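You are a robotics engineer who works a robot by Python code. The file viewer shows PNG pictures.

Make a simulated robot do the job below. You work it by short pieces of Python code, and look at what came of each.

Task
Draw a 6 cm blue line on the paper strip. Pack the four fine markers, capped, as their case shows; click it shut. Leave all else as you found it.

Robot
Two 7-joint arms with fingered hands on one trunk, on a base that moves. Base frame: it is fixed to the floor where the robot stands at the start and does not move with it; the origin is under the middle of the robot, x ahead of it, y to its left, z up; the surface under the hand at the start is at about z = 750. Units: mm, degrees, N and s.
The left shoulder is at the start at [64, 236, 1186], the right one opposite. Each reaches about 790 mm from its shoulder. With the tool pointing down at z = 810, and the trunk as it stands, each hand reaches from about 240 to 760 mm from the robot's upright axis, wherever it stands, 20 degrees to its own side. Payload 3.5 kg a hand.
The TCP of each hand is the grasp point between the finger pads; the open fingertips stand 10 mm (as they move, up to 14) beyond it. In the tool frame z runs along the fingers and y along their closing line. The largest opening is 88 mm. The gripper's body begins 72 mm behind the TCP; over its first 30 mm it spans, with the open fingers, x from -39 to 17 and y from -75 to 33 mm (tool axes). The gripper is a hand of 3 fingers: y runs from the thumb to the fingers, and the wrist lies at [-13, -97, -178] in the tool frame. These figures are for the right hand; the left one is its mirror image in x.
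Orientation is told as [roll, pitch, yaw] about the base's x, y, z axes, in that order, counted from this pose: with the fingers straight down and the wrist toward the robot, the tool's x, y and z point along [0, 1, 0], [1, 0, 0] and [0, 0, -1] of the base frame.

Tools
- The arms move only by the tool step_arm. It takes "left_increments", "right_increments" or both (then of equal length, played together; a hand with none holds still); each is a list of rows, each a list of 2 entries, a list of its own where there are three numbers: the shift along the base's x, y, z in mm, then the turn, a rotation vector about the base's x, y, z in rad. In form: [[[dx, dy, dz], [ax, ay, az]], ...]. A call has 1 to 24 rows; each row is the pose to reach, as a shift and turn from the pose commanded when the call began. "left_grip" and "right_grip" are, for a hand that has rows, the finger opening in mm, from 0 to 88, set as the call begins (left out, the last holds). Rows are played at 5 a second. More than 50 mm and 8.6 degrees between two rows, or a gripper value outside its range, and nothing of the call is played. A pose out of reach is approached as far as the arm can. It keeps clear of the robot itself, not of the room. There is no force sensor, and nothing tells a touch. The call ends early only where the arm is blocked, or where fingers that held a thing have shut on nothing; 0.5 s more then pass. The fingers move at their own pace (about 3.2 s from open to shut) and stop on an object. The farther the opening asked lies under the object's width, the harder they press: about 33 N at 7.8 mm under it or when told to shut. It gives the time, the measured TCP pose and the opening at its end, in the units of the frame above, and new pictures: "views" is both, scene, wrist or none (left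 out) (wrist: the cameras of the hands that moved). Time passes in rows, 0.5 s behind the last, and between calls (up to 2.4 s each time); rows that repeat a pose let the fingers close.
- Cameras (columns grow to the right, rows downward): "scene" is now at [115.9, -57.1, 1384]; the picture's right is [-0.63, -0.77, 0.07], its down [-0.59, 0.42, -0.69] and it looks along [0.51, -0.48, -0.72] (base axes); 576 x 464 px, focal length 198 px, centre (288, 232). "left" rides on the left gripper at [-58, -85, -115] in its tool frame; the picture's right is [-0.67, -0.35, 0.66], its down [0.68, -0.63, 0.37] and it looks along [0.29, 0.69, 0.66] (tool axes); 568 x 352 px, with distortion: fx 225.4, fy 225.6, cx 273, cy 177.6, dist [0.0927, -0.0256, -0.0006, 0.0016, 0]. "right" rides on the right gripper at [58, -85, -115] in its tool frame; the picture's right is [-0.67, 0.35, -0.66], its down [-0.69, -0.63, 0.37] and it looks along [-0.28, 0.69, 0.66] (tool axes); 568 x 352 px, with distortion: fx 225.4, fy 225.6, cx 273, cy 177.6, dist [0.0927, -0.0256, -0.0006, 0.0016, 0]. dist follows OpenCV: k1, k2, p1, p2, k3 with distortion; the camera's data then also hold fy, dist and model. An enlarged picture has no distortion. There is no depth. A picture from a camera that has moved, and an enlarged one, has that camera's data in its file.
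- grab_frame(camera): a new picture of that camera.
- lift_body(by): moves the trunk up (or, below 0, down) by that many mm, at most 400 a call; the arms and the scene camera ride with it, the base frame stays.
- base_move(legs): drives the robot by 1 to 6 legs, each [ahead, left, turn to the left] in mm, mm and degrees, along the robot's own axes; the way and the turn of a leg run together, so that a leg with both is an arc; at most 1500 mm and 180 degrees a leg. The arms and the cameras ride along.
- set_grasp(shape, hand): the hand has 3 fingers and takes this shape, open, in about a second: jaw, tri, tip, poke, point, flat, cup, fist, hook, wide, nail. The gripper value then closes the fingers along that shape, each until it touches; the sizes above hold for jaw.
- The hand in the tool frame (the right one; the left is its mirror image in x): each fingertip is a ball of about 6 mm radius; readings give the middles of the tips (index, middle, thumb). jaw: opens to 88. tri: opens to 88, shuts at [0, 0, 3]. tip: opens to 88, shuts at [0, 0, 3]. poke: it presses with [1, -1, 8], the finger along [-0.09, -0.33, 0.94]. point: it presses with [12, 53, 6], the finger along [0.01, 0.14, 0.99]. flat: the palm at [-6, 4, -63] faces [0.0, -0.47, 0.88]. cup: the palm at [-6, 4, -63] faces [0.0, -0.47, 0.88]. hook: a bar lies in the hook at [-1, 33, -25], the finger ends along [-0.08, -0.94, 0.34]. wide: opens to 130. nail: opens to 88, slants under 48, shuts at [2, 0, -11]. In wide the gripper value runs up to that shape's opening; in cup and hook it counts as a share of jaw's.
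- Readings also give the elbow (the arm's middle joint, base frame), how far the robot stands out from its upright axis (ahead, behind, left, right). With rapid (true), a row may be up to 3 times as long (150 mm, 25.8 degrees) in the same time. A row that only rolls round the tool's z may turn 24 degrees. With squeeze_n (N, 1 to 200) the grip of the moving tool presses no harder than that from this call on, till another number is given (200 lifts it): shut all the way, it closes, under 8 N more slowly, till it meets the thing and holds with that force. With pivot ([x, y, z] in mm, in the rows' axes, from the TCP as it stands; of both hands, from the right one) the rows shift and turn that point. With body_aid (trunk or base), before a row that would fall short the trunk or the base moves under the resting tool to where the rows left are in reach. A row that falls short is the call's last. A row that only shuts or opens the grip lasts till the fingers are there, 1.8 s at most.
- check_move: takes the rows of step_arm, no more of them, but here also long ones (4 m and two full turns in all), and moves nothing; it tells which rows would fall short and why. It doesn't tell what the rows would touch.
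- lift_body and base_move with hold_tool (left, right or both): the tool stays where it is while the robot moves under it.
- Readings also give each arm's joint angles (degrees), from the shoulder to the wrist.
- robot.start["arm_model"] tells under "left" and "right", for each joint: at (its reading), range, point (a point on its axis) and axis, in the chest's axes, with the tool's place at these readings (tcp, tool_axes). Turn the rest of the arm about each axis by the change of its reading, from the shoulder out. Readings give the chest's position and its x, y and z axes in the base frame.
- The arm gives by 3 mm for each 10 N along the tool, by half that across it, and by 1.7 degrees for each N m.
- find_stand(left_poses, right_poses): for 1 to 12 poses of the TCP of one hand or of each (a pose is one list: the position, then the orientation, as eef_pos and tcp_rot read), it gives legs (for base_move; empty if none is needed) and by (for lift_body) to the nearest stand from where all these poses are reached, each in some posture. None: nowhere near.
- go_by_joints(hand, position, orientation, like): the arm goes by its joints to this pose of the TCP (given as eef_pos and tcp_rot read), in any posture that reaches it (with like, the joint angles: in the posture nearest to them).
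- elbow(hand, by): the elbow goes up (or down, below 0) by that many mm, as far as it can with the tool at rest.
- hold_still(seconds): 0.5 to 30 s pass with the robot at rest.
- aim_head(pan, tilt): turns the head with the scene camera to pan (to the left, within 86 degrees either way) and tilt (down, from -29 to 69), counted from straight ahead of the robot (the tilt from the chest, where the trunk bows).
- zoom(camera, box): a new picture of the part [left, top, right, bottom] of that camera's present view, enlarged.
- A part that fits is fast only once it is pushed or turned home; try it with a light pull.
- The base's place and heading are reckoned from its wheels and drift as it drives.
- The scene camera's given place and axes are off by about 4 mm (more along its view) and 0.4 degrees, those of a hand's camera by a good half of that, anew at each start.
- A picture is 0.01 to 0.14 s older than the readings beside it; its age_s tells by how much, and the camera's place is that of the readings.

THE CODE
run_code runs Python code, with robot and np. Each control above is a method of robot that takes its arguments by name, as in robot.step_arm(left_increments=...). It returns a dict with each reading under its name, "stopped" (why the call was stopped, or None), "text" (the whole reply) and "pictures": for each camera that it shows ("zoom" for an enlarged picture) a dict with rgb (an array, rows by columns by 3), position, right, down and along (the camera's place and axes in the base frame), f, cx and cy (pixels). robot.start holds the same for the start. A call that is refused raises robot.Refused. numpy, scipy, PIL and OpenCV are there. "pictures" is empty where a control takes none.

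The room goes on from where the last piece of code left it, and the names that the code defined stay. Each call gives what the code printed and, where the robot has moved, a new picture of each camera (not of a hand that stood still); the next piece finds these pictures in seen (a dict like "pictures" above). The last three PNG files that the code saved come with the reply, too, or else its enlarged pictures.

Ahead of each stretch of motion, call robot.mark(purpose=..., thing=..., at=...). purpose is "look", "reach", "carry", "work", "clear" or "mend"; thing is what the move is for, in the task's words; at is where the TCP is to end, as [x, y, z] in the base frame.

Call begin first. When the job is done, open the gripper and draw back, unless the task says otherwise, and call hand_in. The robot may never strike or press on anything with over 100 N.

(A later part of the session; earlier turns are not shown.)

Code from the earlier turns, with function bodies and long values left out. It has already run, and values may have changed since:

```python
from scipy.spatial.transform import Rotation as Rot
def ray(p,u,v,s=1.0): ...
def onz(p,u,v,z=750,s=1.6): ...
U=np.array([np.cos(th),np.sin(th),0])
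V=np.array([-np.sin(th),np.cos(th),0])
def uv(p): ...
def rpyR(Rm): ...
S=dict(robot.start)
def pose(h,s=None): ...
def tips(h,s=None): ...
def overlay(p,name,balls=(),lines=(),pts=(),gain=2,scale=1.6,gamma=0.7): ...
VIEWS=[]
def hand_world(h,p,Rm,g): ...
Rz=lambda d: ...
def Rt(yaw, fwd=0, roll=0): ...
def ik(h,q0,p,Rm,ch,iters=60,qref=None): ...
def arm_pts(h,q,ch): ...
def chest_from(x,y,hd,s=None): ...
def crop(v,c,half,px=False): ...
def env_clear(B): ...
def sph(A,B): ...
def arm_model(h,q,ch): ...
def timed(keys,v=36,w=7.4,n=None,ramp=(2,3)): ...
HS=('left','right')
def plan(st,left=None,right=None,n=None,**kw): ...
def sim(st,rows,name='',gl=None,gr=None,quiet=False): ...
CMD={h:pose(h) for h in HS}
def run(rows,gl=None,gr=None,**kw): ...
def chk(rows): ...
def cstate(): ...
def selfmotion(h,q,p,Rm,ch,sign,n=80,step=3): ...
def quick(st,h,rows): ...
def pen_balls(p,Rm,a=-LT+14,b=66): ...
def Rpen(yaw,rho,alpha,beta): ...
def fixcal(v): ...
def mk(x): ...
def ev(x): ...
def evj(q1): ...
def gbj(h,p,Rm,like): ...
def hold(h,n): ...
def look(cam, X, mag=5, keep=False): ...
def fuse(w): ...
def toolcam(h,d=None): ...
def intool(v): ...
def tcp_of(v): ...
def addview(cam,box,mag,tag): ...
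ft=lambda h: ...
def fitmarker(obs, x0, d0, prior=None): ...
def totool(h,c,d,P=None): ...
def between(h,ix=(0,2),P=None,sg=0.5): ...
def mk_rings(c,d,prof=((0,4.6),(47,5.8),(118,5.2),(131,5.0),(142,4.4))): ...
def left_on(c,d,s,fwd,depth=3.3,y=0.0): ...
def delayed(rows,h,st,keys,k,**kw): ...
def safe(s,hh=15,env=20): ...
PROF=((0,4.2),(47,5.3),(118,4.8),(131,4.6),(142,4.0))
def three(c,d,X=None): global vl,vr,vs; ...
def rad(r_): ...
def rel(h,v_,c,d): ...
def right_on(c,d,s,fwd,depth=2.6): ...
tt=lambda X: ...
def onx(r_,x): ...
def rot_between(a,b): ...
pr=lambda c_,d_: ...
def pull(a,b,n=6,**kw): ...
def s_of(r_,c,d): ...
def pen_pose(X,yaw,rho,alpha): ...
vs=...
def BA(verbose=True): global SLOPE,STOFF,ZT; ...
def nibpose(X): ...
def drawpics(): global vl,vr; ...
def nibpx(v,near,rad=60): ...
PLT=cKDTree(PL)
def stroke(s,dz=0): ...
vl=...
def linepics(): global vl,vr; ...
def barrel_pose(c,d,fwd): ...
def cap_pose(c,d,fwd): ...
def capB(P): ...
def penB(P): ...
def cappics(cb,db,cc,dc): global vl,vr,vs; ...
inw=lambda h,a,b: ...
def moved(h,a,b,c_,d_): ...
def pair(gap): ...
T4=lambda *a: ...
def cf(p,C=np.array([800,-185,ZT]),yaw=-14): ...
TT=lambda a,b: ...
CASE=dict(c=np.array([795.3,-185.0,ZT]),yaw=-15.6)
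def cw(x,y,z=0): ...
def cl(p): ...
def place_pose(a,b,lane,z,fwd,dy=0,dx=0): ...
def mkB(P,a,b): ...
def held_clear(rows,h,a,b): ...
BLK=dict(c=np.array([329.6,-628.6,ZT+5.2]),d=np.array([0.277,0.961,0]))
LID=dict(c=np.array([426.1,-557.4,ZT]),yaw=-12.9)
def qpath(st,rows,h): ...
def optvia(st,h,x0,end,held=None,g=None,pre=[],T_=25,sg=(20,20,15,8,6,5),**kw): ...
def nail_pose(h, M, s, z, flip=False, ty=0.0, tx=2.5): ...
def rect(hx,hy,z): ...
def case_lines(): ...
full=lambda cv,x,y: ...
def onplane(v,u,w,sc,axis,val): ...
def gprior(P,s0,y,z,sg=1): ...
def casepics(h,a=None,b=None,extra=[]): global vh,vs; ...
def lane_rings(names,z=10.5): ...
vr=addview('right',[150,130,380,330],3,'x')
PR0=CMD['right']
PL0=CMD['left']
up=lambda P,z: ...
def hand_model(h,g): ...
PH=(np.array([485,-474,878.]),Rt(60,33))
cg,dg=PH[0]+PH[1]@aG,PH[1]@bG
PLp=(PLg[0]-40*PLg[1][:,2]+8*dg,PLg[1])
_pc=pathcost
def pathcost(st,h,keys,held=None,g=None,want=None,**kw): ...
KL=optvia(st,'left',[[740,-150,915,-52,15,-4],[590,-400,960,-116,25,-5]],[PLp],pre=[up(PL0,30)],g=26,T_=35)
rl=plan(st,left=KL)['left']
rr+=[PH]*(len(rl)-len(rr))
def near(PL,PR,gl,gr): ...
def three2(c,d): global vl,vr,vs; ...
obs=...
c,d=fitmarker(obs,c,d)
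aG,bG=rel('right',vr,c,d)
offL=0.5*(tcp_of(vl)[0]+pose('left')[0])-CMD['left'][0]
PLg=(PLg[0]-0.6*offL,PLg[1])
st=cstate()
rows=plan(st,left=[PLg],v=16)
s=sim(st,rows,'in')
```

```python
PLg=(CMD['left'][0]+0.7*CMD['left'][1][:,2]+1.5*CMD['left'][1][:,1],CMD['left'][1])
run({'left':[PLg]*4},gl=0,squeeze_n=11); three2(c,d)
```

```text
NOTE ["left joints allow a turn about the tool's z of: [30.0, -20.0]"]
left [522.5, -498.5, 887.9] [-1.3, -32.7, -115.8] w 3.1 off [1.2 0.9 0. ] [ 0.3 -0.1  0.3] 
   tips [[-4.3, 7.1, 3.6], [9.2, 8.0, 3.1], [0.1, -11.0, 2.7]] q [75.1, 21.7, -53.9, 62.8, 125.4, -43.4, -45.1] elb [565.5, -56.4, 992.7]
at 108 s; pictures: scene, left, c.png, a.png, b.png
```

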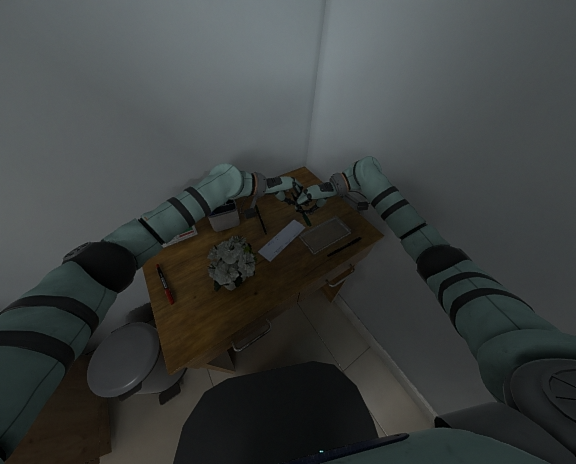

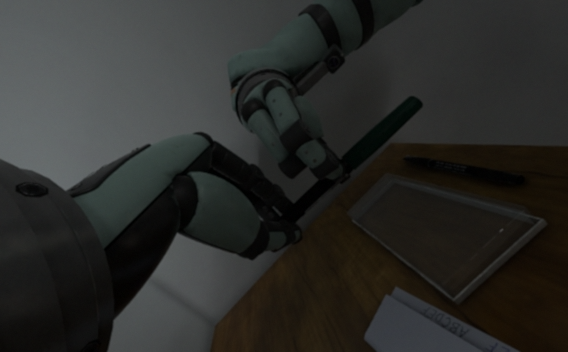

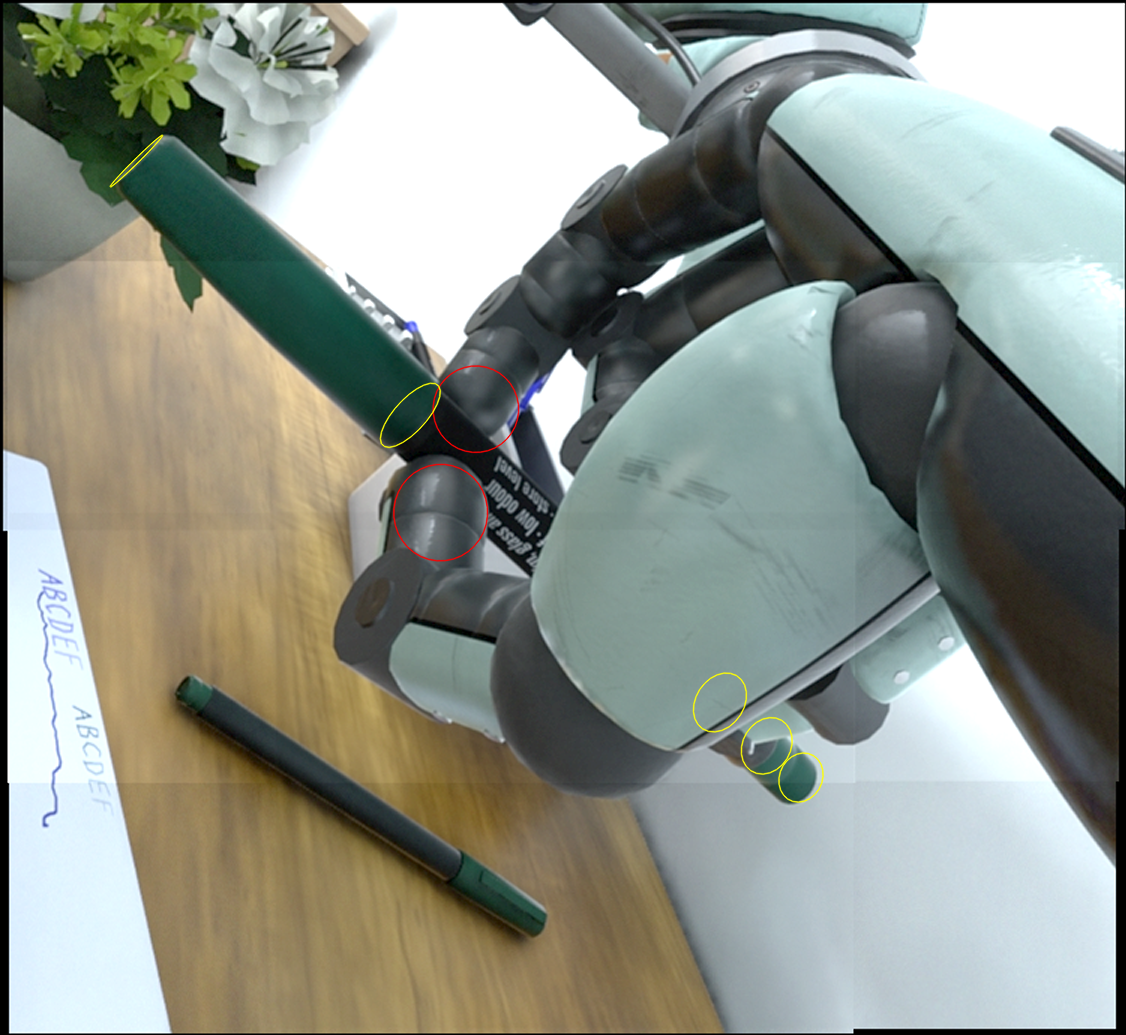

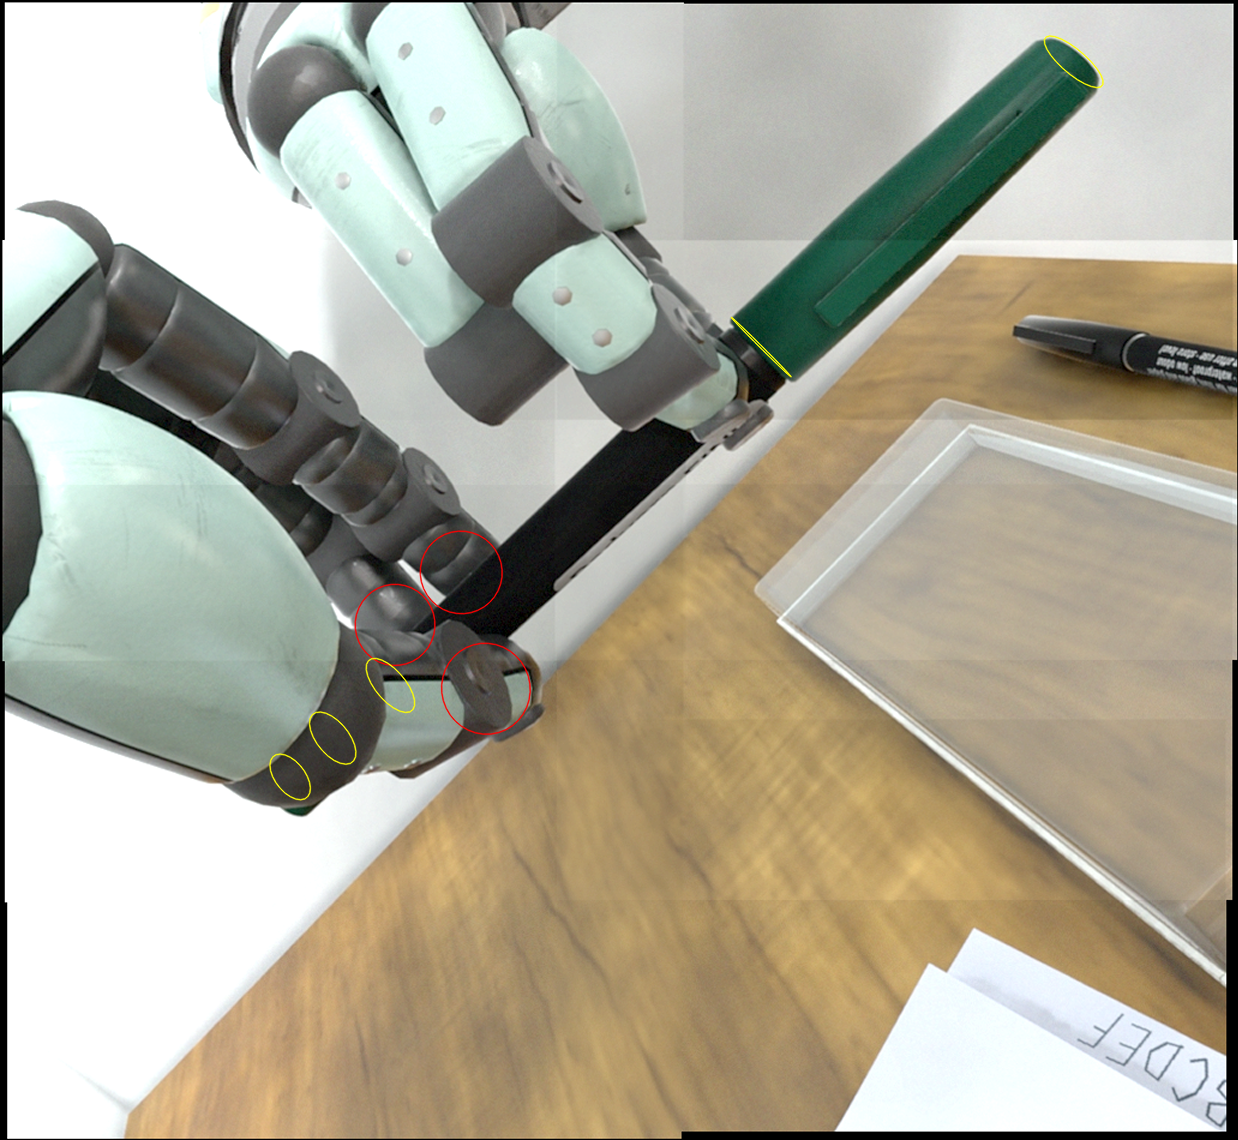

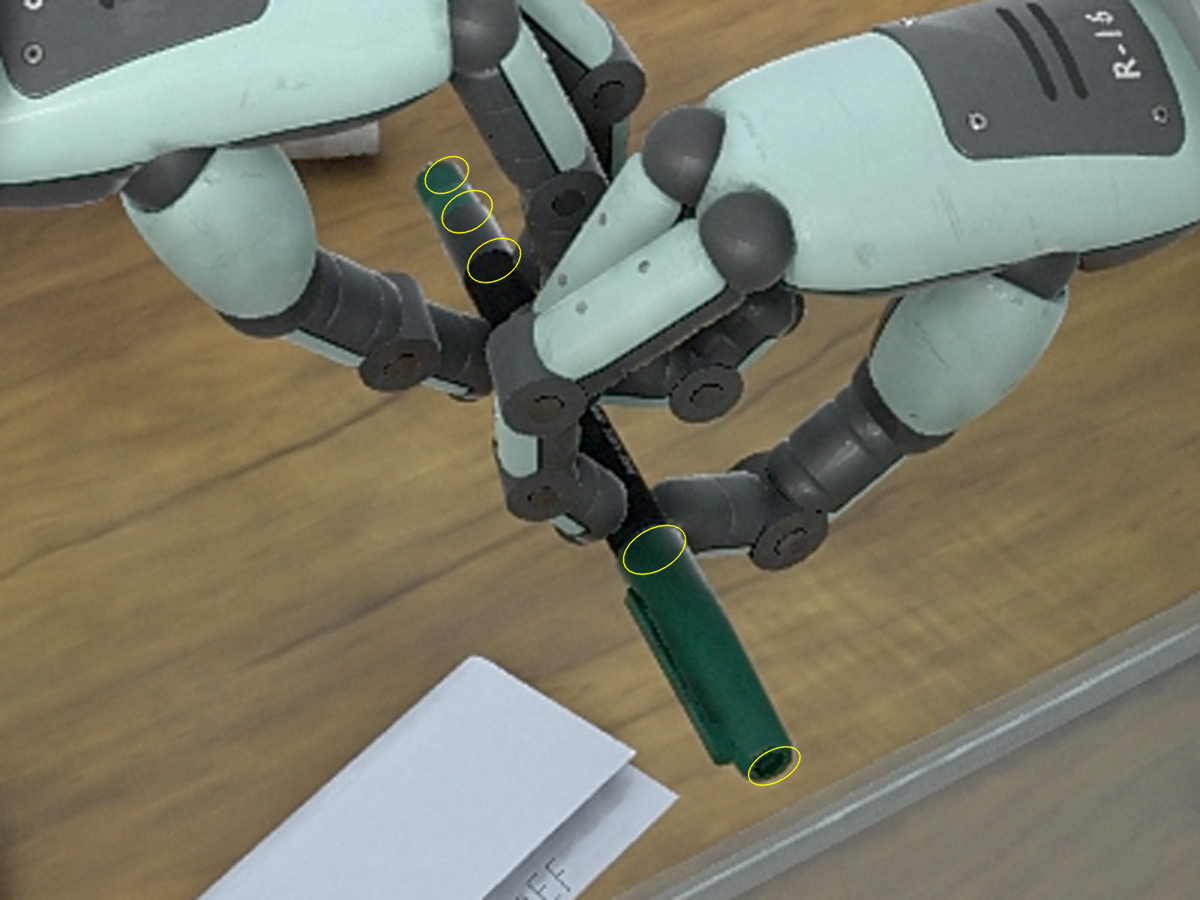

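```python
aK=np.array([-66+2.5,-2,-11.5]); bK=np.array([1.,0,0])   # black in the right hand, cap toward -x
Pk=nail_pose('right',BLK,66,744.6,flip=True,tx=2.0); print(Pk[0],rpyR(Pk[1]))
st=cstate(); PR0=CMD['right']
PRa=(PR0[0]-30*PR0[1][:,2]+10*PR0[1][:,0],PR0[1])
rows=plan(st,right=[PRa,(np.array([400,-540,880.]),Rt(25,15)),up(Pk,40),Pk]); sK=sim(st,rows,'to black',gr=22)
sK=sim(sK,plan(sK,right=[up(Pk,60)]),'lift')
PLpark=(np.array([640,0,900.]),Rt(-30,10))
Plid=(LID['c']+np.array([0,0,14]),Rt(LID['yaw']))
Pcl=(cw(0,0,20),Rt(CASE['yaw']))
Pkb=place_pose(aK,bK,'black',23,0)
def atpose(h,P,ch,q0,g):
    q,e=ik(h,q0,*P,ch,iters=200)
    m=env_clear(np.r_[hand_world(h,*P,g),arm_model(h,q,ch)]); return q,e,m
for u0,v0,hd in [(150,-16,-10),(170,-16,-10),(150,-16,0),(170,-16,5),(150,20,-10),(150,40,-20),(170,60,-20),(150,80,-30),(170,100,-37),(150,140,-37)]:
    xy=u0*U+v0*V; ch=chest_from(xy[0],xy[1],hd)
    s=dict(q=dict(sK['q']),P=dict(sK['P']),g=dict(sK['g']),ch=ch)
    x0,y0,h0=S['robot x, y, heading']; tf=lambda P:(np.r_[xy[:2],0]+Rz(hd-h0)@(P[0]-np.array([x0,y0,0])),Rz(hd-h0)@P[1])
    s['P']={h:tf(s['P'][h]) for h in HS}
    over=[(np.array([600,-400,965.]),Rt(-5,0)),(np.array([770,-190,950.]),Rt(-15,0))]
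    r=plan(s,right=over+[up(Pkb,50),Pkb]); s1=sim(s,r,quiet=True)
    r=plan(s1,right=[up(Pkb,50)]+over[::-1]+[up(Plid,60),Plid]); s2=sim(s1,r,quiet=True)
    f=lambda s:({k:round(x) for k,x in s['mins']['right'].items() if k in('plant','holder','rwall')},round(s['err']['right']),s['q']['right'].round().astype(int).tolist())
    print((u0,v0,hd),'case',*f(s1),{k:round(x) for k,x in atpose('right',Pkb,ch,s1['q']['right'],10)[2].items() if k in('plant','holder')},'\n      lid',*f(s2))
```

```text
[ 347.3 -567.1  744.6] [  0.    0.  -16.1]
== to black: 15 rows, hand-hand 10
  right err 0.1 dq 10 q [ 22.  57. -23. 110.  63. -66.  36.] elb [ -35. -523.  931.] {'rwall': 39, 'desk': 8}
== lift: 4 rows, hand-hand 137
  right err 0.1 dq 3 q [ 26.  63. -20. 116.  71. -73.  42.] elb [ -36. -541.  962.] {'rwall': 42, 'desk': 19}
code58:3: RuntimeWarning: invalid value encountered in divide
  ax=np.cross(a,b); return Rot.from_rotvec(ax/np.linalg.norm(ax)*np.arctan2(np.linalg.norm(ax),a@b)).as_matrix()
numpy/linalg/_linalg.py:2431: RuntimeWarning: invalid value encountered in det
  r = _umath_linalg.det(a, signature=signature)
Traceback (most recent call last):
  File "code25", line 43, in plan
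    n=max([len(timed(k,**kw)) for k in K.values()]+[n or 0])
               ~~~~~^^^^^^^^
  File "code25", line 27, in timed
    D,lerp=mkpath(keys)
           ~~~~~~^^^^^^
  File "code25", line 21, in mkpath
    a=lerp(K[i],K[i-1],min(blend,bl/(np.linalg.norm(P[i]-P[i-1])+1e-6))); b=lerp(K[i],K[i+1],min(blend,bl/(np.linalg.norm(P[i]-P[i+1])+1e-6)))
                                                                            ~~~~^^^^^^^^^^^^^^^^^^^^^^^^^^^^^^^^^^^^^^^^^^^^^^^^^^^^^^^^^^^^^^
  File "code25", line 17, in lerp
    def lerp(a,b,t): return (a[0]+(b[0]-a[0])*t, Rot.from_rotvec(Rot.from_matrix(b[1]@a[1].T).as_rotvec()*t).as_matrix()@a[1])
                                                                 ~~~~~~~~~~~~~~~^^^^^^^^^^^^^
numpy.linalg.LinAlgError: SVD did not converge
at 108 s; pictures: none, as the robot has not moved
```

```python
def rot_between(a,b):
    ax=np.cross(a,b); n=np.linalg.norm(ax)
    return np.eye(3) if n<1e-9 else Rot.from_rotvec(ax/n*np.arctan2(n,a@b)).as_matrix()
def moved_state(sK,u0,v0,hd):
    xy=u0*U+v0*V; ch=chest_from(xy[0],xy[1],hd)
    x0,y0,h0=S['robot x, y, heading']; tf=lambda P:(np.r_[xy[:2],0]+Rz(hd-h0)@(P[0]-np.array([x0,y0,0])),Rz(hd-h0)@P[1])
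    return dict(q=dict(sK['q']),P={h:tf(sK['P'][h]) for h in HS},g=dict(sK['g']),ch=ch)
Pkb=place_pose(aK,bK,'black',23,0)
f=lambda s:({k:round(x) for k,x in s['mins']['right'].items() if k in('plant','holder','rwall')},round(s['err']['right']),s['q']['right'].round().astype(int).tolist())
for u0,v0,hd in [(150,-16,-10),(170,-16,-10),(150,-16,0),(170,-16,5),(150,20,-10),(150,40,-20),(170,60,-20),(150,80,-30),(170,100,-37),(150,140,-37)]:
    s=moved_state(sK,u0,v0,hd)
    over=[(np.array([600,-400,965.]),Rt(-5,0)),(np.array([770,-190,950.]),Rt(-15,0))]
    r=plan(s,right=over+[up(Pkb,50),Pkb]); s1=sim(s,r,quiet=True)
    r=plan(s1,right=[up(Pkb,50)]+over[::-1]+[up(Plid,60),Plid]); s2=sim(s1,r,quiet=True)
    print((u0,v0,hd),'case',*f(s1),{k:round(x) for k,x in atpose('right',Pkb,s['ch'],s1['q']['right'],10)[2].items() if k in('plant','holder')},'\n      lid',*f(s2))
```

```text
(150, -16, -10) case {'plant': 7, 'holder': 38, 'rwall': 72} 0 [75, 15, -58, 51, 50, -75, 82] {'plant': 7, 'holder': 51} 
      lid {'plant': 14, 'holder': 53, 'rwall': 29} 0 [-20, 59, 15, 120, 64, -62, 37]
(170, -16, -10) case {'plant': 9, 'holder': 21, 'rwall': 69} 0 [73, 18, -59, 60, 50, -80, 88] {'plant': 9, 'holder': 51} 
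      lid {'plant': 15, 'holder': 53, 'rwall': 29} 0 [-23, 55, 18, 123, 65, -63, 34]
(150, -16, 0) case {'plant': 11, 'holder': 7, 'rwall': 82} 0 [66, 31, -53, 70, 51, -84, 92] {'plant': 11, 'holder': 51} 
      lid {'plant': 18, 'holder': 53, 'rwall': 45} 0 [-32, 42, 32, 123, 69, -66, 26]
(170, -16, 5) case {'plant': 17, 'holder': -9, 'rwall': 82} 0 [60, 40, -52, 83, 53, -90, 100] {'plant': 26, 'holder': 51} 
      lid {'plant': 32, 'holder': 53, 'rwall': 58} 0 [-34, 26, 44, 126, 74, -74, 15]
(150, 20, -10) case {'plant': 2, 'holder': 37, 'rwall': 101} 0 [72, 21, -55, 58, 50, -76, 81] {'plant': 2, 'holder': 51} 
      lid {'plant': 8, 'holder': 53, 'rwall': 63} 0 [-20, 58, 19, 115, 71, -60, 27]
(150, 40, -20) case {'plant': 15, 'holder': 51, 'rwall': 106} 0 [80, 5, -57, 35, 50, -63, 67] {'plant': 15, 'holder': 51} 
      lid {'plant': 20, 'holder': 53, 'rwall': 81} 0 [0, 64, 1, 108, 73, -60, 27]
(170, 60, -20) case {'plant': 1, 'holder': 51, 'rwall': 122} 0 [75, 13, -57, 52, 50, -71, 74] {'plant': 1, 'holder': 51} 
      lid {'plant': 7, 'holder': 53, 'rwall': 97} 0 [-5, 64, 7, 107, 76, -59, 21]
(150, 80, -30) case {'plant': 25, 'holder': 51, 'rwall': 136} 29 [91, -5, -93, 19, 84, -47, 56] {'plant': 25, 'holder': 51} 
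      lid {'plant': 35, 'holder': 53, 'rwall': 107} 25 [72, 85, -94, 96, 76, -19, 32]
(170, 100, -37) case {'plant': 24, 'holder': 51, 'rwall': 156} 37 [94, -7, -103, 25, 92, -44, 57] {'plant': 24, 'holder': 51} 
      lid {'plant': 34, 'holder': 53, 'rwall': 128} 32 [79, 77, -100, 90, 91, -18, 16]
(150, 140, -37) case {'plant': 14, 'holder': 51, 'rwall': 195} 60 [91, -3, -100, 23, 94, -43, 49] {'plant': 14, 'holder': 51} 
      lid {'plant': 24, 'holder': 53, 'rwall': 131} 54 [70, 73, -84, 77, 111, -28, -6]
at 108 s; pictures: none, as the robot has not moved
```

```python
print([ (k,S[k]) for k in S if k.startswith('stands') or k.startswith('trunk')])
pu=PLT.data@U; pv=PLT.data@V; print(pu.min(),pu.max(),pv.min(),pv.max(),PLT.data[:,2].max(), uv(cw(0,0)),uv(LID['c']))
sc=robot.grab_frame(camera='scene')['pictures']['scene']
for px in [(112,440),(90,356),(0,343),(110,426)]: print(px,[uv(onz(sc,*px,z,1)).round() for z in (0,600,750)])
for u0,v0,hd in [(150,120,0),(150,160,0),(150,200,0),(150,160,-10),(150,200,-10),(150,240,-10),(170,200,-20),(170,240,-20),(170,280,-20),(130,200,0),(130,160,10)]:
    s=moved_state(sK,u0,v0,hd)
    r=plan(s,right=[(np.array([560,-120,975.]),Rt(-5,0)),up(Pkb,120),up(Pkb,50),Pkb]); s1=sim(s,r,quiet=True)
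    over=[(np.array([480,-440,965.]),Rt(-13,0)),(np.array([720,-190,975.]),Rt(-15,0))]
    r=plan(s1,right=[up(Pkb,50)]+over[::-1]+[up(Plid,60),Plid]); s2=sim(s1,r,quiet=True)
    print((u0,v0,hd),'case',*f(s1)[1:],{k:round(x) for k,x in atpose('right',Pkb,s['ch'],s1['q']['right'],10)[2].items() if k in('plant','holder')},'\n      lid',*f(s2))
v=look('right',np.r_[(500*U+600*V)[:2],700],3); overlay(v,'a.png',gain=1.5,scale=2)
overlay(sc,'b.png',gain=1.8,scale=2)
```

```text
[('trunk travel left (down, up)', [-183.0, 271.0]), ('stands out', [643.0, 259.0, 329.0, 449.0])]
485.2719836666517 636.5069041786281 -212.39380785524108 -69.21583876152597 915.0 [815.9 -13.  749.9] [ 534.3 -454.8  749.8]
(112, 440) [array([540., 620.,   0.]), array([421., 284., 600.]), array([391., 201., 750.])]
(90, 356) [array([965., 677.,   0.]), array([649., 315., 600.]), array([570., 225., 750.])]
(0, 343) [array([1308., 1074.,    0.]), array([834., 529., 600.]), array([715., 393., 750.])]
(110, 426) [array([596., 622.,   0.]), array([451., 285., 600.]), array([414., 201., 750.])]
(150, 120, 0) case 0 [50, 45, -37, 83, 51, -81, 78] {'plant': -21, 'holder': 51} 
      lid {'plant': -16, 'holder': 53, 'rwall': 131} 0 [-9, 30, 60, 97, 85, -96, -5]
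(150, 160, 0) case 0 [46, 48, -33, 84, 52, -79, 73] {'plant': -24, 'holder': 51} 
      lid {'plant': -19, 'holder': 53, 'rwall': 131} 0 [-9, 36, 61, 87, 87, -93, -11]
(150, 200, 0) case 0 [43, 52, -30, 84, 54, -75, 68] {'plant': -22, 'holder': 51} 
      lid {'plant': -17, 'holder': 53, 'rwall': 131} 0 [-8, 42, 62, 75, 90, -90, -18]
(150, 160, -10) case 0 [59, 36, -41, 71, 51, -75, 67] {'plant': -21, 'holder': 51} 
      lid {'plant': -16, 'holder': 53, 'rwall': 131} 0 [-3, 45, 41, 86, 87, -83, -7]
(150, 200, -10) case 0 [56, 39, -38, 71, 52, -73, 62] {'plant': -19, 'holder': 51} 
      lid {'plant': -15, 'holder': 53, 'rwall': 131} 0 [-1, 50, 41, 75, 90, -82, -14]
(150, 240, -10) case 0 [54, 42, -35, 71, 54, -70, 56] {'plant': -15, 'holder': 51} 
      lid {'plant': -10, 'holder': 53, 'rwall': 131} 0 [3, 55, 40, 61, 94, -80, -24]
(170, 200, -20) case 0 [64, 28, -45, 63, 51, -70, 58] {'plant': -13, 'holder': 51} 
      lid {'plant': -9, 'holder': 53, 'rwall': 131} 0 [9, 54, 24, 75, 91, -77, -12]
(170, 240, -20) case 0 [62, 31, -42, 63, 53, -68, 53] {'plant': -9, 'holder': 51} 
      lid {'plant': -5, 'holder': 53, 'rwall': 131} 0 [15, 57, 22, 62, 95, -76, -22]
(170, 280, -20) case 0 [61, 34, -39, 61, 56, -66, 46] {'plant': 1, 'holder': 51} 
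      lid {'plant': 4, 'holder': 53, 'rwall': 131} 0 [24, 61, 18, 43, 100, -76, -34]
(130, 200, 0) case 0 [46, 50, -30, 77, 54, -73, 64] {'plant': -19, 'holder': 51} 
      lid {'plant': -14, 'holder': 53, 'rwall': 131} 0 [-7, 45, 58, 72, 90, -87, -18]
(130, 160, 10) case 0 [35, 60, -26, 88, 55, -75, 75] {'plant': -12, 'holder': 51} 
      lid {'plant': -6, 'holder': 53, 'rwall': 131} 0 [-13, 33, 75, 82, 88, -96, -16]
at 108 s; pictures: a.png, b.png
```

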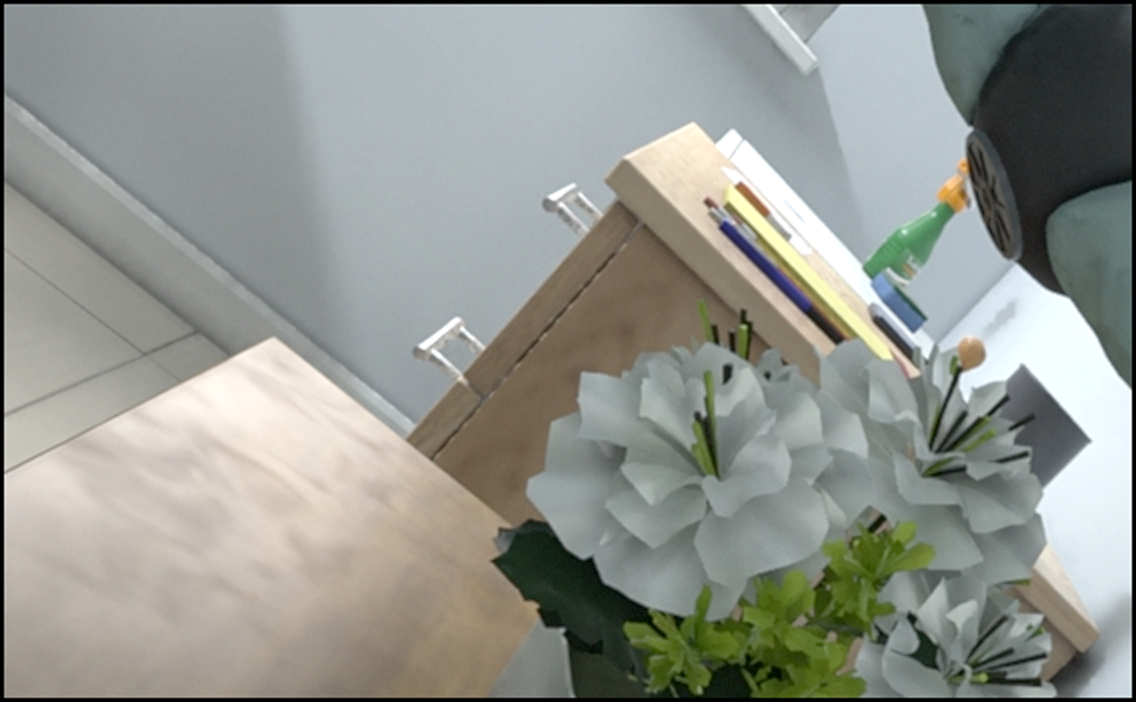

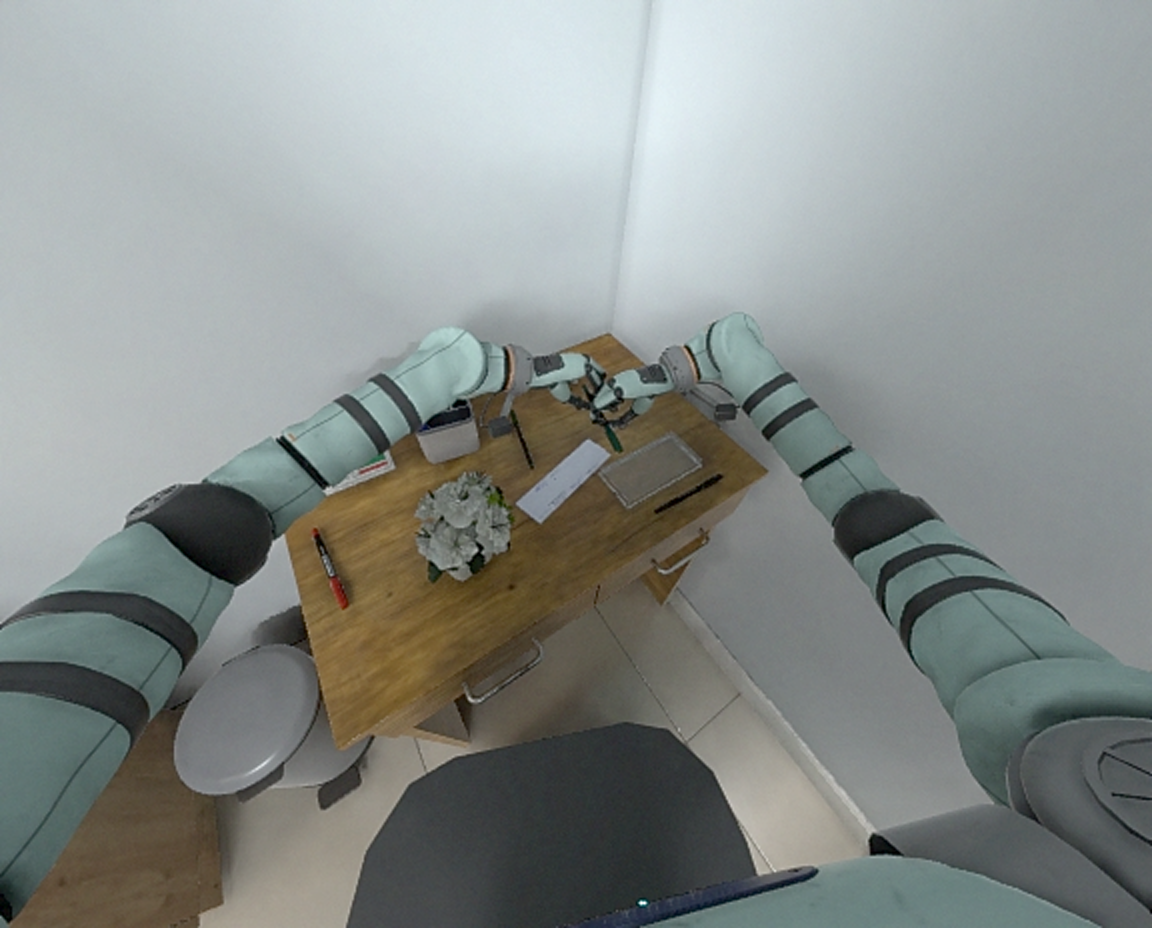

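```python
for u0,v0,hd in [(129,-16,-10),(150,-16,-10),(160,-16,-15),(129,-16,0),(150,-16,-5)]:
    s=moved_state(sK,u0,v0,hd)
    for sg in (66,90):
        a_=np.array([-sg+2.5,-2,-11.5]); P=place_pose(a_,bK,'black',23,0)
        over=[(np.array([600,-400,965.]),Rt(-5,0)),(np.array([770,-170,960.]),Rt(-15,0))]
        s1=sim(s,plan(s,right=over+[up(P,50),P]),quiet=True); q=s1['q']['right']
        out=[]
        for qq in [q]+selfmotion('right',q,*P,s['ch'],+1,n=40)[7::8]:
            m=env_clear(np.r_[hand_world('right',*P,10),arm_model('right',qq,s['ch'])]); out.append((round(arm_pts('right',qq,s['ch'])[1][2]),round(m['plant']),round(m['holder'])))
        print((u0,v0,hd),sg,'err',round(s1['err']['right']),out)
# same-direction hand-over of black
for pos,yaw,fr,fl in [((470,-450,880),-37,55,-5),((470,-450,900),-50,50,-10),((450,-440,900),-60,50,0),((480,-460,900),-45,45,-10)]:
    PH2=(np.array(pos,float),Rt(yaw,fr)); a_=np.array([-54+2.5,-2,-11.5]); ck,dk=PH2[0]+PH2[1]@a_,PH2[1]@bK
    PL2=left_on(ck,dk,103,fl)
    s=dict(sK); s=sim(s,plan(s,right=[PH2],left=[up(PL2,40),PL2]),quiet=True); s=sim(s,{'left':[PL2],'right':[PH2]},f'{pos} {yaw}')
```

```text
(129, -16, -10) 66 err 0 [(995, 14, 51), (1018, 29, 51), (1041, 45, 51), (1061, 59, 51), (1077, 68, 51), (1086, 72, 51)]
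(129, -16, -10) 90 err 0 [(1007, 24, 75), (1020, 33, 75), (1034, 42, 75), (1046, 50, 75), (1055, 57, 75), (1061, 61, 75)]
(150, -16, -10) 66 err 0 [(984, 8, 51), (1016, 31, 51), (1048, 52, 51), (1078, 69, 51), (1101, 82, 51), (1114, 90, 51)]
(150, -16, -10) 90 err 0 [(991, 10, 75), (1018, 33, 75), (1045, 52, 75), (1070, 70, 75), (1088, 81, 75), (1099, 86, 75)]
(160, -16, -15) 66 err 0 [(991, 12, 51), (1018, 30, 51), (1045, 48, 51), (1069, 64, 51), (1087, 74, 51), (1098, 79, 51)]
(160, -16, -15) 90 err 0 [(1001, 19, 75), (1020, 35, 75), (1040, 48, 75), (1057, 59, 75), (1069, 67, 75), (1077, 72, 75)]
(129, -16, 0) 66 err 0 [(973, 7, 51), (1011, 33, 51), (1050, 58, 51), (1085, 77, 51), (1115, 93, 51), (1135, 102, 51)]
(129, -16, 0) 90 err 0 [(977, 3, 75), (1013, 33, 75), (1049, 58, 75), (1082, 80, 75), (1109, 96, 75), (1126, 103, 75)]
(150, -16, -5) 66 err 0 [(974, 8, 51), (1012, 35, 51), (1051, 60, 51), (1087, 78, 51), (1116, 93, 51), (1135, 102, 51)]
(150, -16, -5) 90 err 0 [(979, 5, 75), (1014, 35, 75), (1050, 59, 75), (1083, 81, 75), (1109, 96, 75), (1125, 103, 75)]
== (470, -450, 880) -37: 1 rows, hand-hand 17
  left err 0.1 dq 0 q [103.  25. -85.  93.  89. -95. 123.] elb [ 572.  -97. 1129.] {'plant': 79}
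  right err 0.2 dq 0 q [ 15.  18. -32. 122. -36. -57.  73.] elb [  32. -367.  808.] {'plant': 56}
== (470, -450, 900) -50: 1 rows, hand-hand 17
  left err 0.1 dq 0 q [116.  28. -99.  88. 100. -70.  97.] elb [ 560.  -96. 1197.] {}
  right err 0.2 dq 0 q [ 28.  19. -41. 123. -23. -93.  88.] elb [  88. -404.  825.] {'plant': 30}
== (450, -440, 900) -60: 1 rows, hand-hand 16
  left err 0.1 dq 0 q [107.  32. -89. 100.  80. -74. 100.] elb [ 587.  -72. 1158.] {}
  right err 0.0 dq 0 q [  30.   16.  -45.  121.  -24. -111.   97.] elb [ 105. -391.  823.] {'plant': 19}
== (480, -460, 900) -45: 1 rows, hand-hand 16
  left err 0.1 dq 0 q [116.  26. -98.  85. 101. -73. 101.] elb [ 556. -103. 1192.] {}
  right err 0.1 dq 0 q [ 30.  22. -37. 124. -11. -91.  83.] elb [  90. -423.  835.] {'plant': 45}
at 108 s; pictures: none, as the robot has not moved
```

```python
aG,bG=totool('left',c,d,tcp_of(vl)); print(aG,bG*100)
st=cstate(); PR0=CMD['right']
PRa=(PR0[0]-28*PR0[1][:,2]+14*PR0[1][:,0],PR0[1])
r1={'right':[PR0]*3+timed([PR0,PRa],n=3,ramp=(1,1))}; s1=sim(st,r1,'release',gr=22)
Ppre=place_pose(aG,bG,'green',45,10)
KL=optvia(s1,'left',[[617,-395,945,-98,16,-18],[735,-160,940,-52,5,-7]],[Ppre],held=lambda P:mkB(P,aG,bG),T_=35)
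Pk=nail_pose('right',BLK,76,744.6,flip=True,tx=2.0)
rows=plan(s1,left=KL,right=[(np.array([395,-525,890.]),Rt(30,18)),up(Pk,35)]); s2=sim(s1,rows,'carry'); held_clear(rows,'left',aG,bG)
print('marker-right',min(sph(hand_world('right',*P,22),mkB(Q,aG,bG)) for P,Q in zip(rows['right'],rows['left'])),qpath(s1,rows,'left')[:,5].round())
```

```text
[-103.3   -0.8    3. ] [100.    0.4   0.2]
== release: 6 rows, hand-hand 5
  right err 0.2 dq 3 q [  52.   41.  -19.   74.  148. -100.  -42.] elb [ 125. -534.  948.] {'rwall': 53}
tries 330 cost 21.2 rows 19 dq 11 {'plant': 46, 'holder': 45, 'bwall': 56, 'desk': 65} 
 [[ 593. -428.  922. -110.    8.   -4.]
 [ 750. -136.  946.  -45.    8.   -1.]]
== carry: 19 rows, hand-hand 29
  left err 0.2 dq 11 q [ 76.  68. -86. 100.  49. -70. 117.] elb [ 631.  148. 1084.] {'plant': 57, 'holder': 55, 'bwall': 56, 'desk': 65}
  right err 0.1 dq 7 q [ 24.  58. -21. 115.  67. -73.  41.] elb [ -33. -529.  939.] {'rwall': 43, 'desk': 43}
  held {'plant': 46, 'holder': 45, 'bwall': 86}
marker-right 19.271776752454773 [-45. -46. -50. -51. -49. -46. -44. -42. -41. -42. -43. -45. -48. -52. -56. -62. -66. -68. -70.]
at 108 s; pictures: none, as the robot has not moved
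```

```python
if chk(r1):
    robot.mark(purpose='clear',thing='green marker',at=[float(x) for x in PRa[0]])
    run(r1,gr=22); three2(c,d)
```

```text
every row is in reach
NOTE ["right joints allow a turn about the tool's z of: [170.0, -30.0]"]
right [464.4, -479.6, 902.4] [0.1, -33.2, 59.7] w 22.3 off [-0.9  0.6  0.9] [ 0.2 -0.  -0.2] 
   tips [[1.9, 16.0, -11.1], [-7.8, -3.0, -39.8], [2.0, -18.3, -11.2]] q [51.6, 41.6, -18.9, 75.9, 147.5, -99.7, -41.1] elb [119.5, -534.6, 946.2]
at 111 s; pictures: scene, right, c.png, a.png, b.png
```

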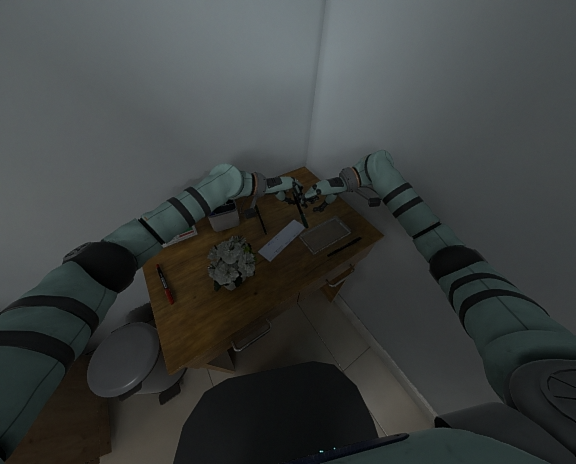

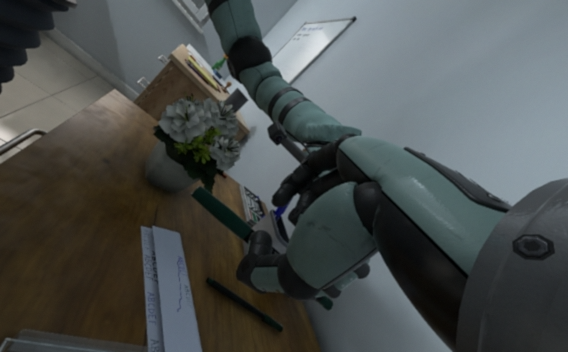

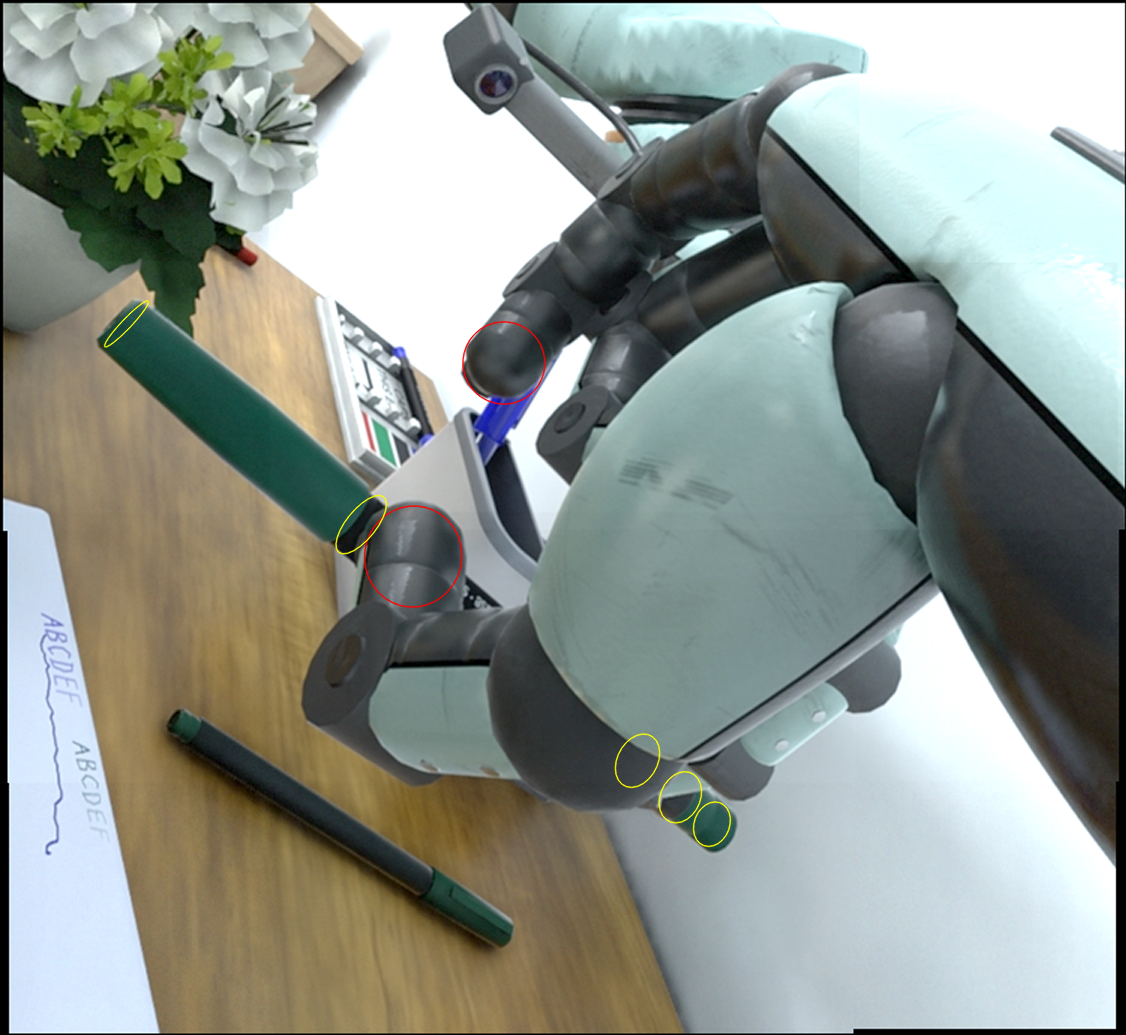

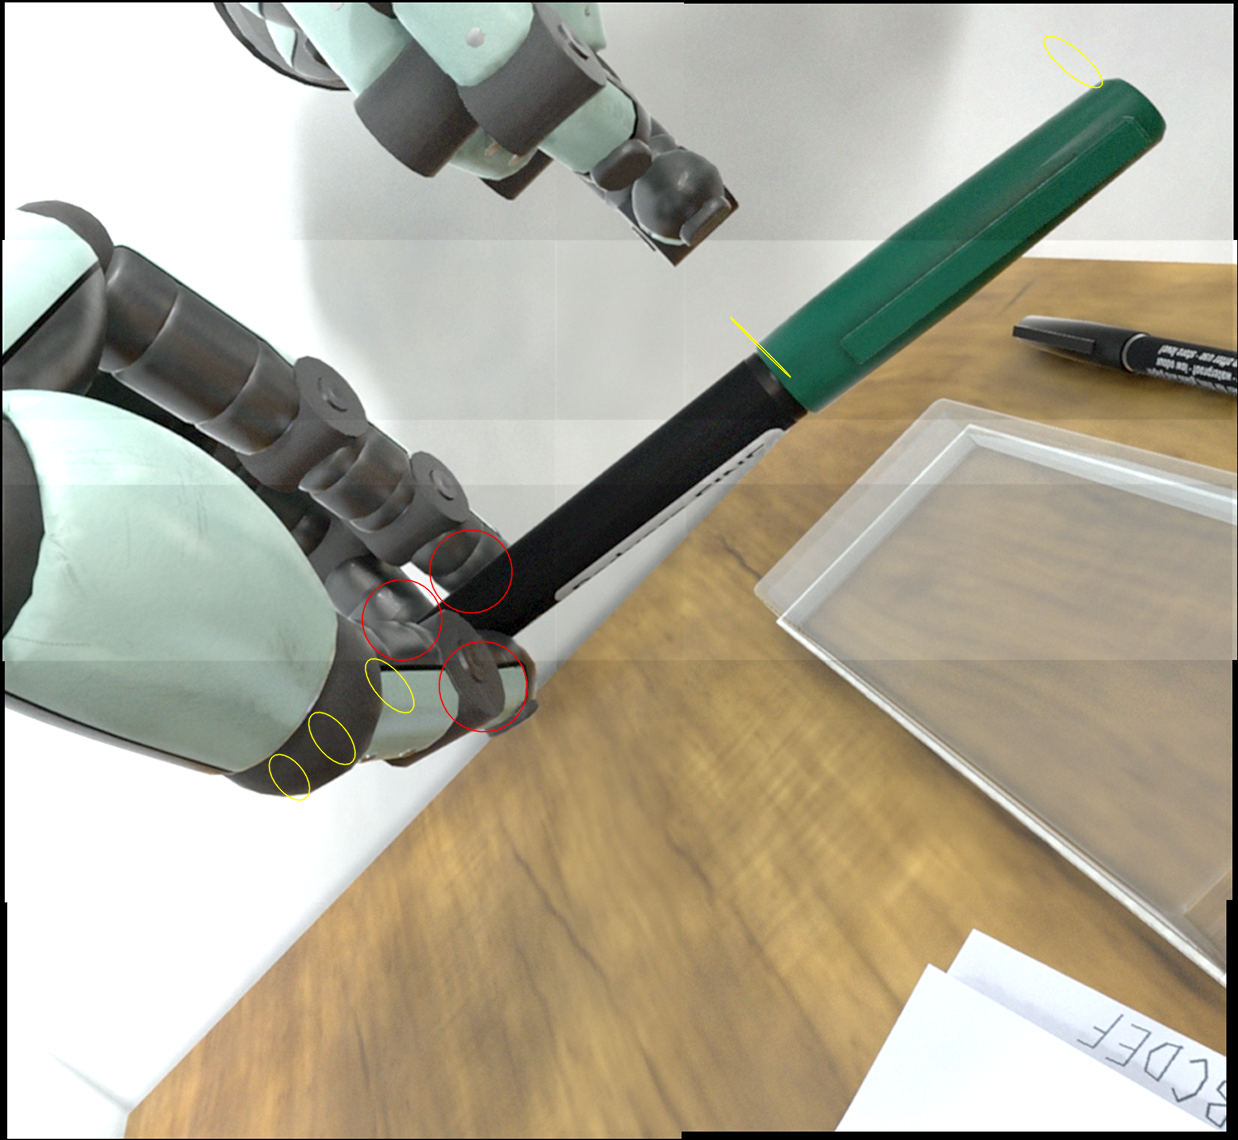

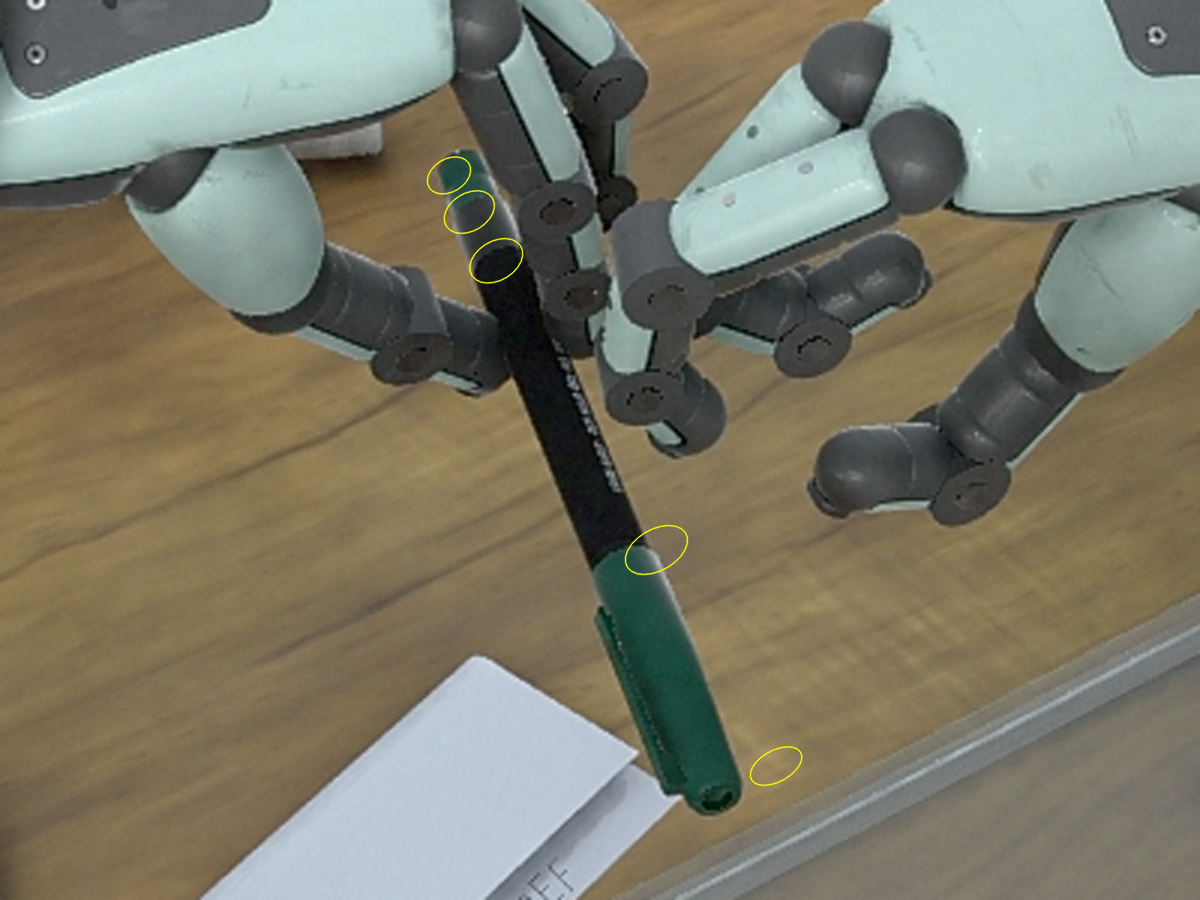

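```python
obs=[(ray(vl,1133,106,1.2),0,0.6),(ray(vl,785,382,1.2),47,0.7),(ray(vl,600,526,1.2),None,0.5),
     (ray(vr,122,323,1.5),0,0.6),(ray(vr,716,829,1.5),141,0.7),(ray(vr,358,518,1.5),47,0.7),(ray(vs,715,797,3),0,1),(ray(vs,458,165,3),141,1),(ray(vs,560,420,3),None,1)]
c,d=fitmarker(obs,c,d); aG,bG=rel('left',vl,c,d)
st=cstate(); Ppre=place_pose(aG,bG,'green',45,10); KL[-1]=Ppre
rows=plan(st,left=KL,right=[(np.array([395,-525,890.]),Rt(30,18)),up(Pk,35)]); s2=sim(st,rows,'carry'); m=held_clear(rows,'left',aG,bG)
mm=min(sph(hand_world('right',*P,22),mkB(Q,aG,bG)) for P,Q in zip(rows['right'],rows['left'])); print(mm)
if safe(s2) and mm>12 and min(m['plant'],m['holder'])>30 and chk(rows):
    robot.mark(purpose='carry',thing='green marker',at=[float(x) for x in Ppre[0]])
    run(rows); casepics('left',aG,bG)
    vr=addview('right',[120,120,380,352],3,'preblack right'); overlay(vr,'c.png',balls=[(t,6) for t in tips('right')[[0,2]]],lines=mk_rings(BLK['c'],BLK['d'],PROF),scale=1.5,gain=3.5)
```

```text
fit resid 1.13
left [-101.9  -11.2    2. ] [99.6  8.8  1. ] [(97.5, array([-0.8,  8.9,  0.9])), (111.7, array([-0.9, 10.1,  1.1])), (102.3, array([ 0.7, -7.9,  0.2]))]
== carry: 20 rows, hand-hand 28
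  left err 0.2 dq 11 q [ 77.  67. -86.  98.  51. -74. 122.] elb [ 632.  139. 1082.] {'plant': 56, 'holder': 55, 'bwall': 55, 'desk': 66}
  right err 0.1 dq 7 q [ 24.  58. -20. 115.  67. -73.  41.] elb [ -33. -528.  938.] {'rwall': 43, 'desk': 43}
  held {'plant': 40, 'holder': 44, 'bwall': 86}
24.630193593827016
every row is in reach
NOTE ["left joints allow a turn about the tool's z of: [50.0, -50.0]", "right joints allow a turn about the tool's z of: [130.0, -270.0]"]
left [797.4, -151.8, 797.5] [-0.4, -10.0, -10.2] w 0.4 off [ 0.6  0.7 -0.7] [-0.1  0.   0.3] 
   tips [[-5.6, 6.3, 3.9], [9.1, 8.3, 3.6], [-0.8, -9.8, 3.5]] q [74.7, 67.1, -83.4, 99.0, 51.1, -75.3, 120.9] elb [626.7, 143.6, 1078.5]
right [349.2, -556.6, 780.7] [0.3, -0.3, -16.2] w 22.3 off [-0.9  0.9  1.1] [ 0.2 -0.4 -0.1] 
   tips [[1.9, 16.0, -11.1], [-7.8, -3.0, -39.8], [2.0, -18.3, -11.2]] q [23.4, 58.4, -20.2, 115.5, 66.8, -73.0, 41.4] elb [-35.9, -527.6, 941.0]
at 116 s; pictures: scene, right, left, a.png, b.png, c.png
```

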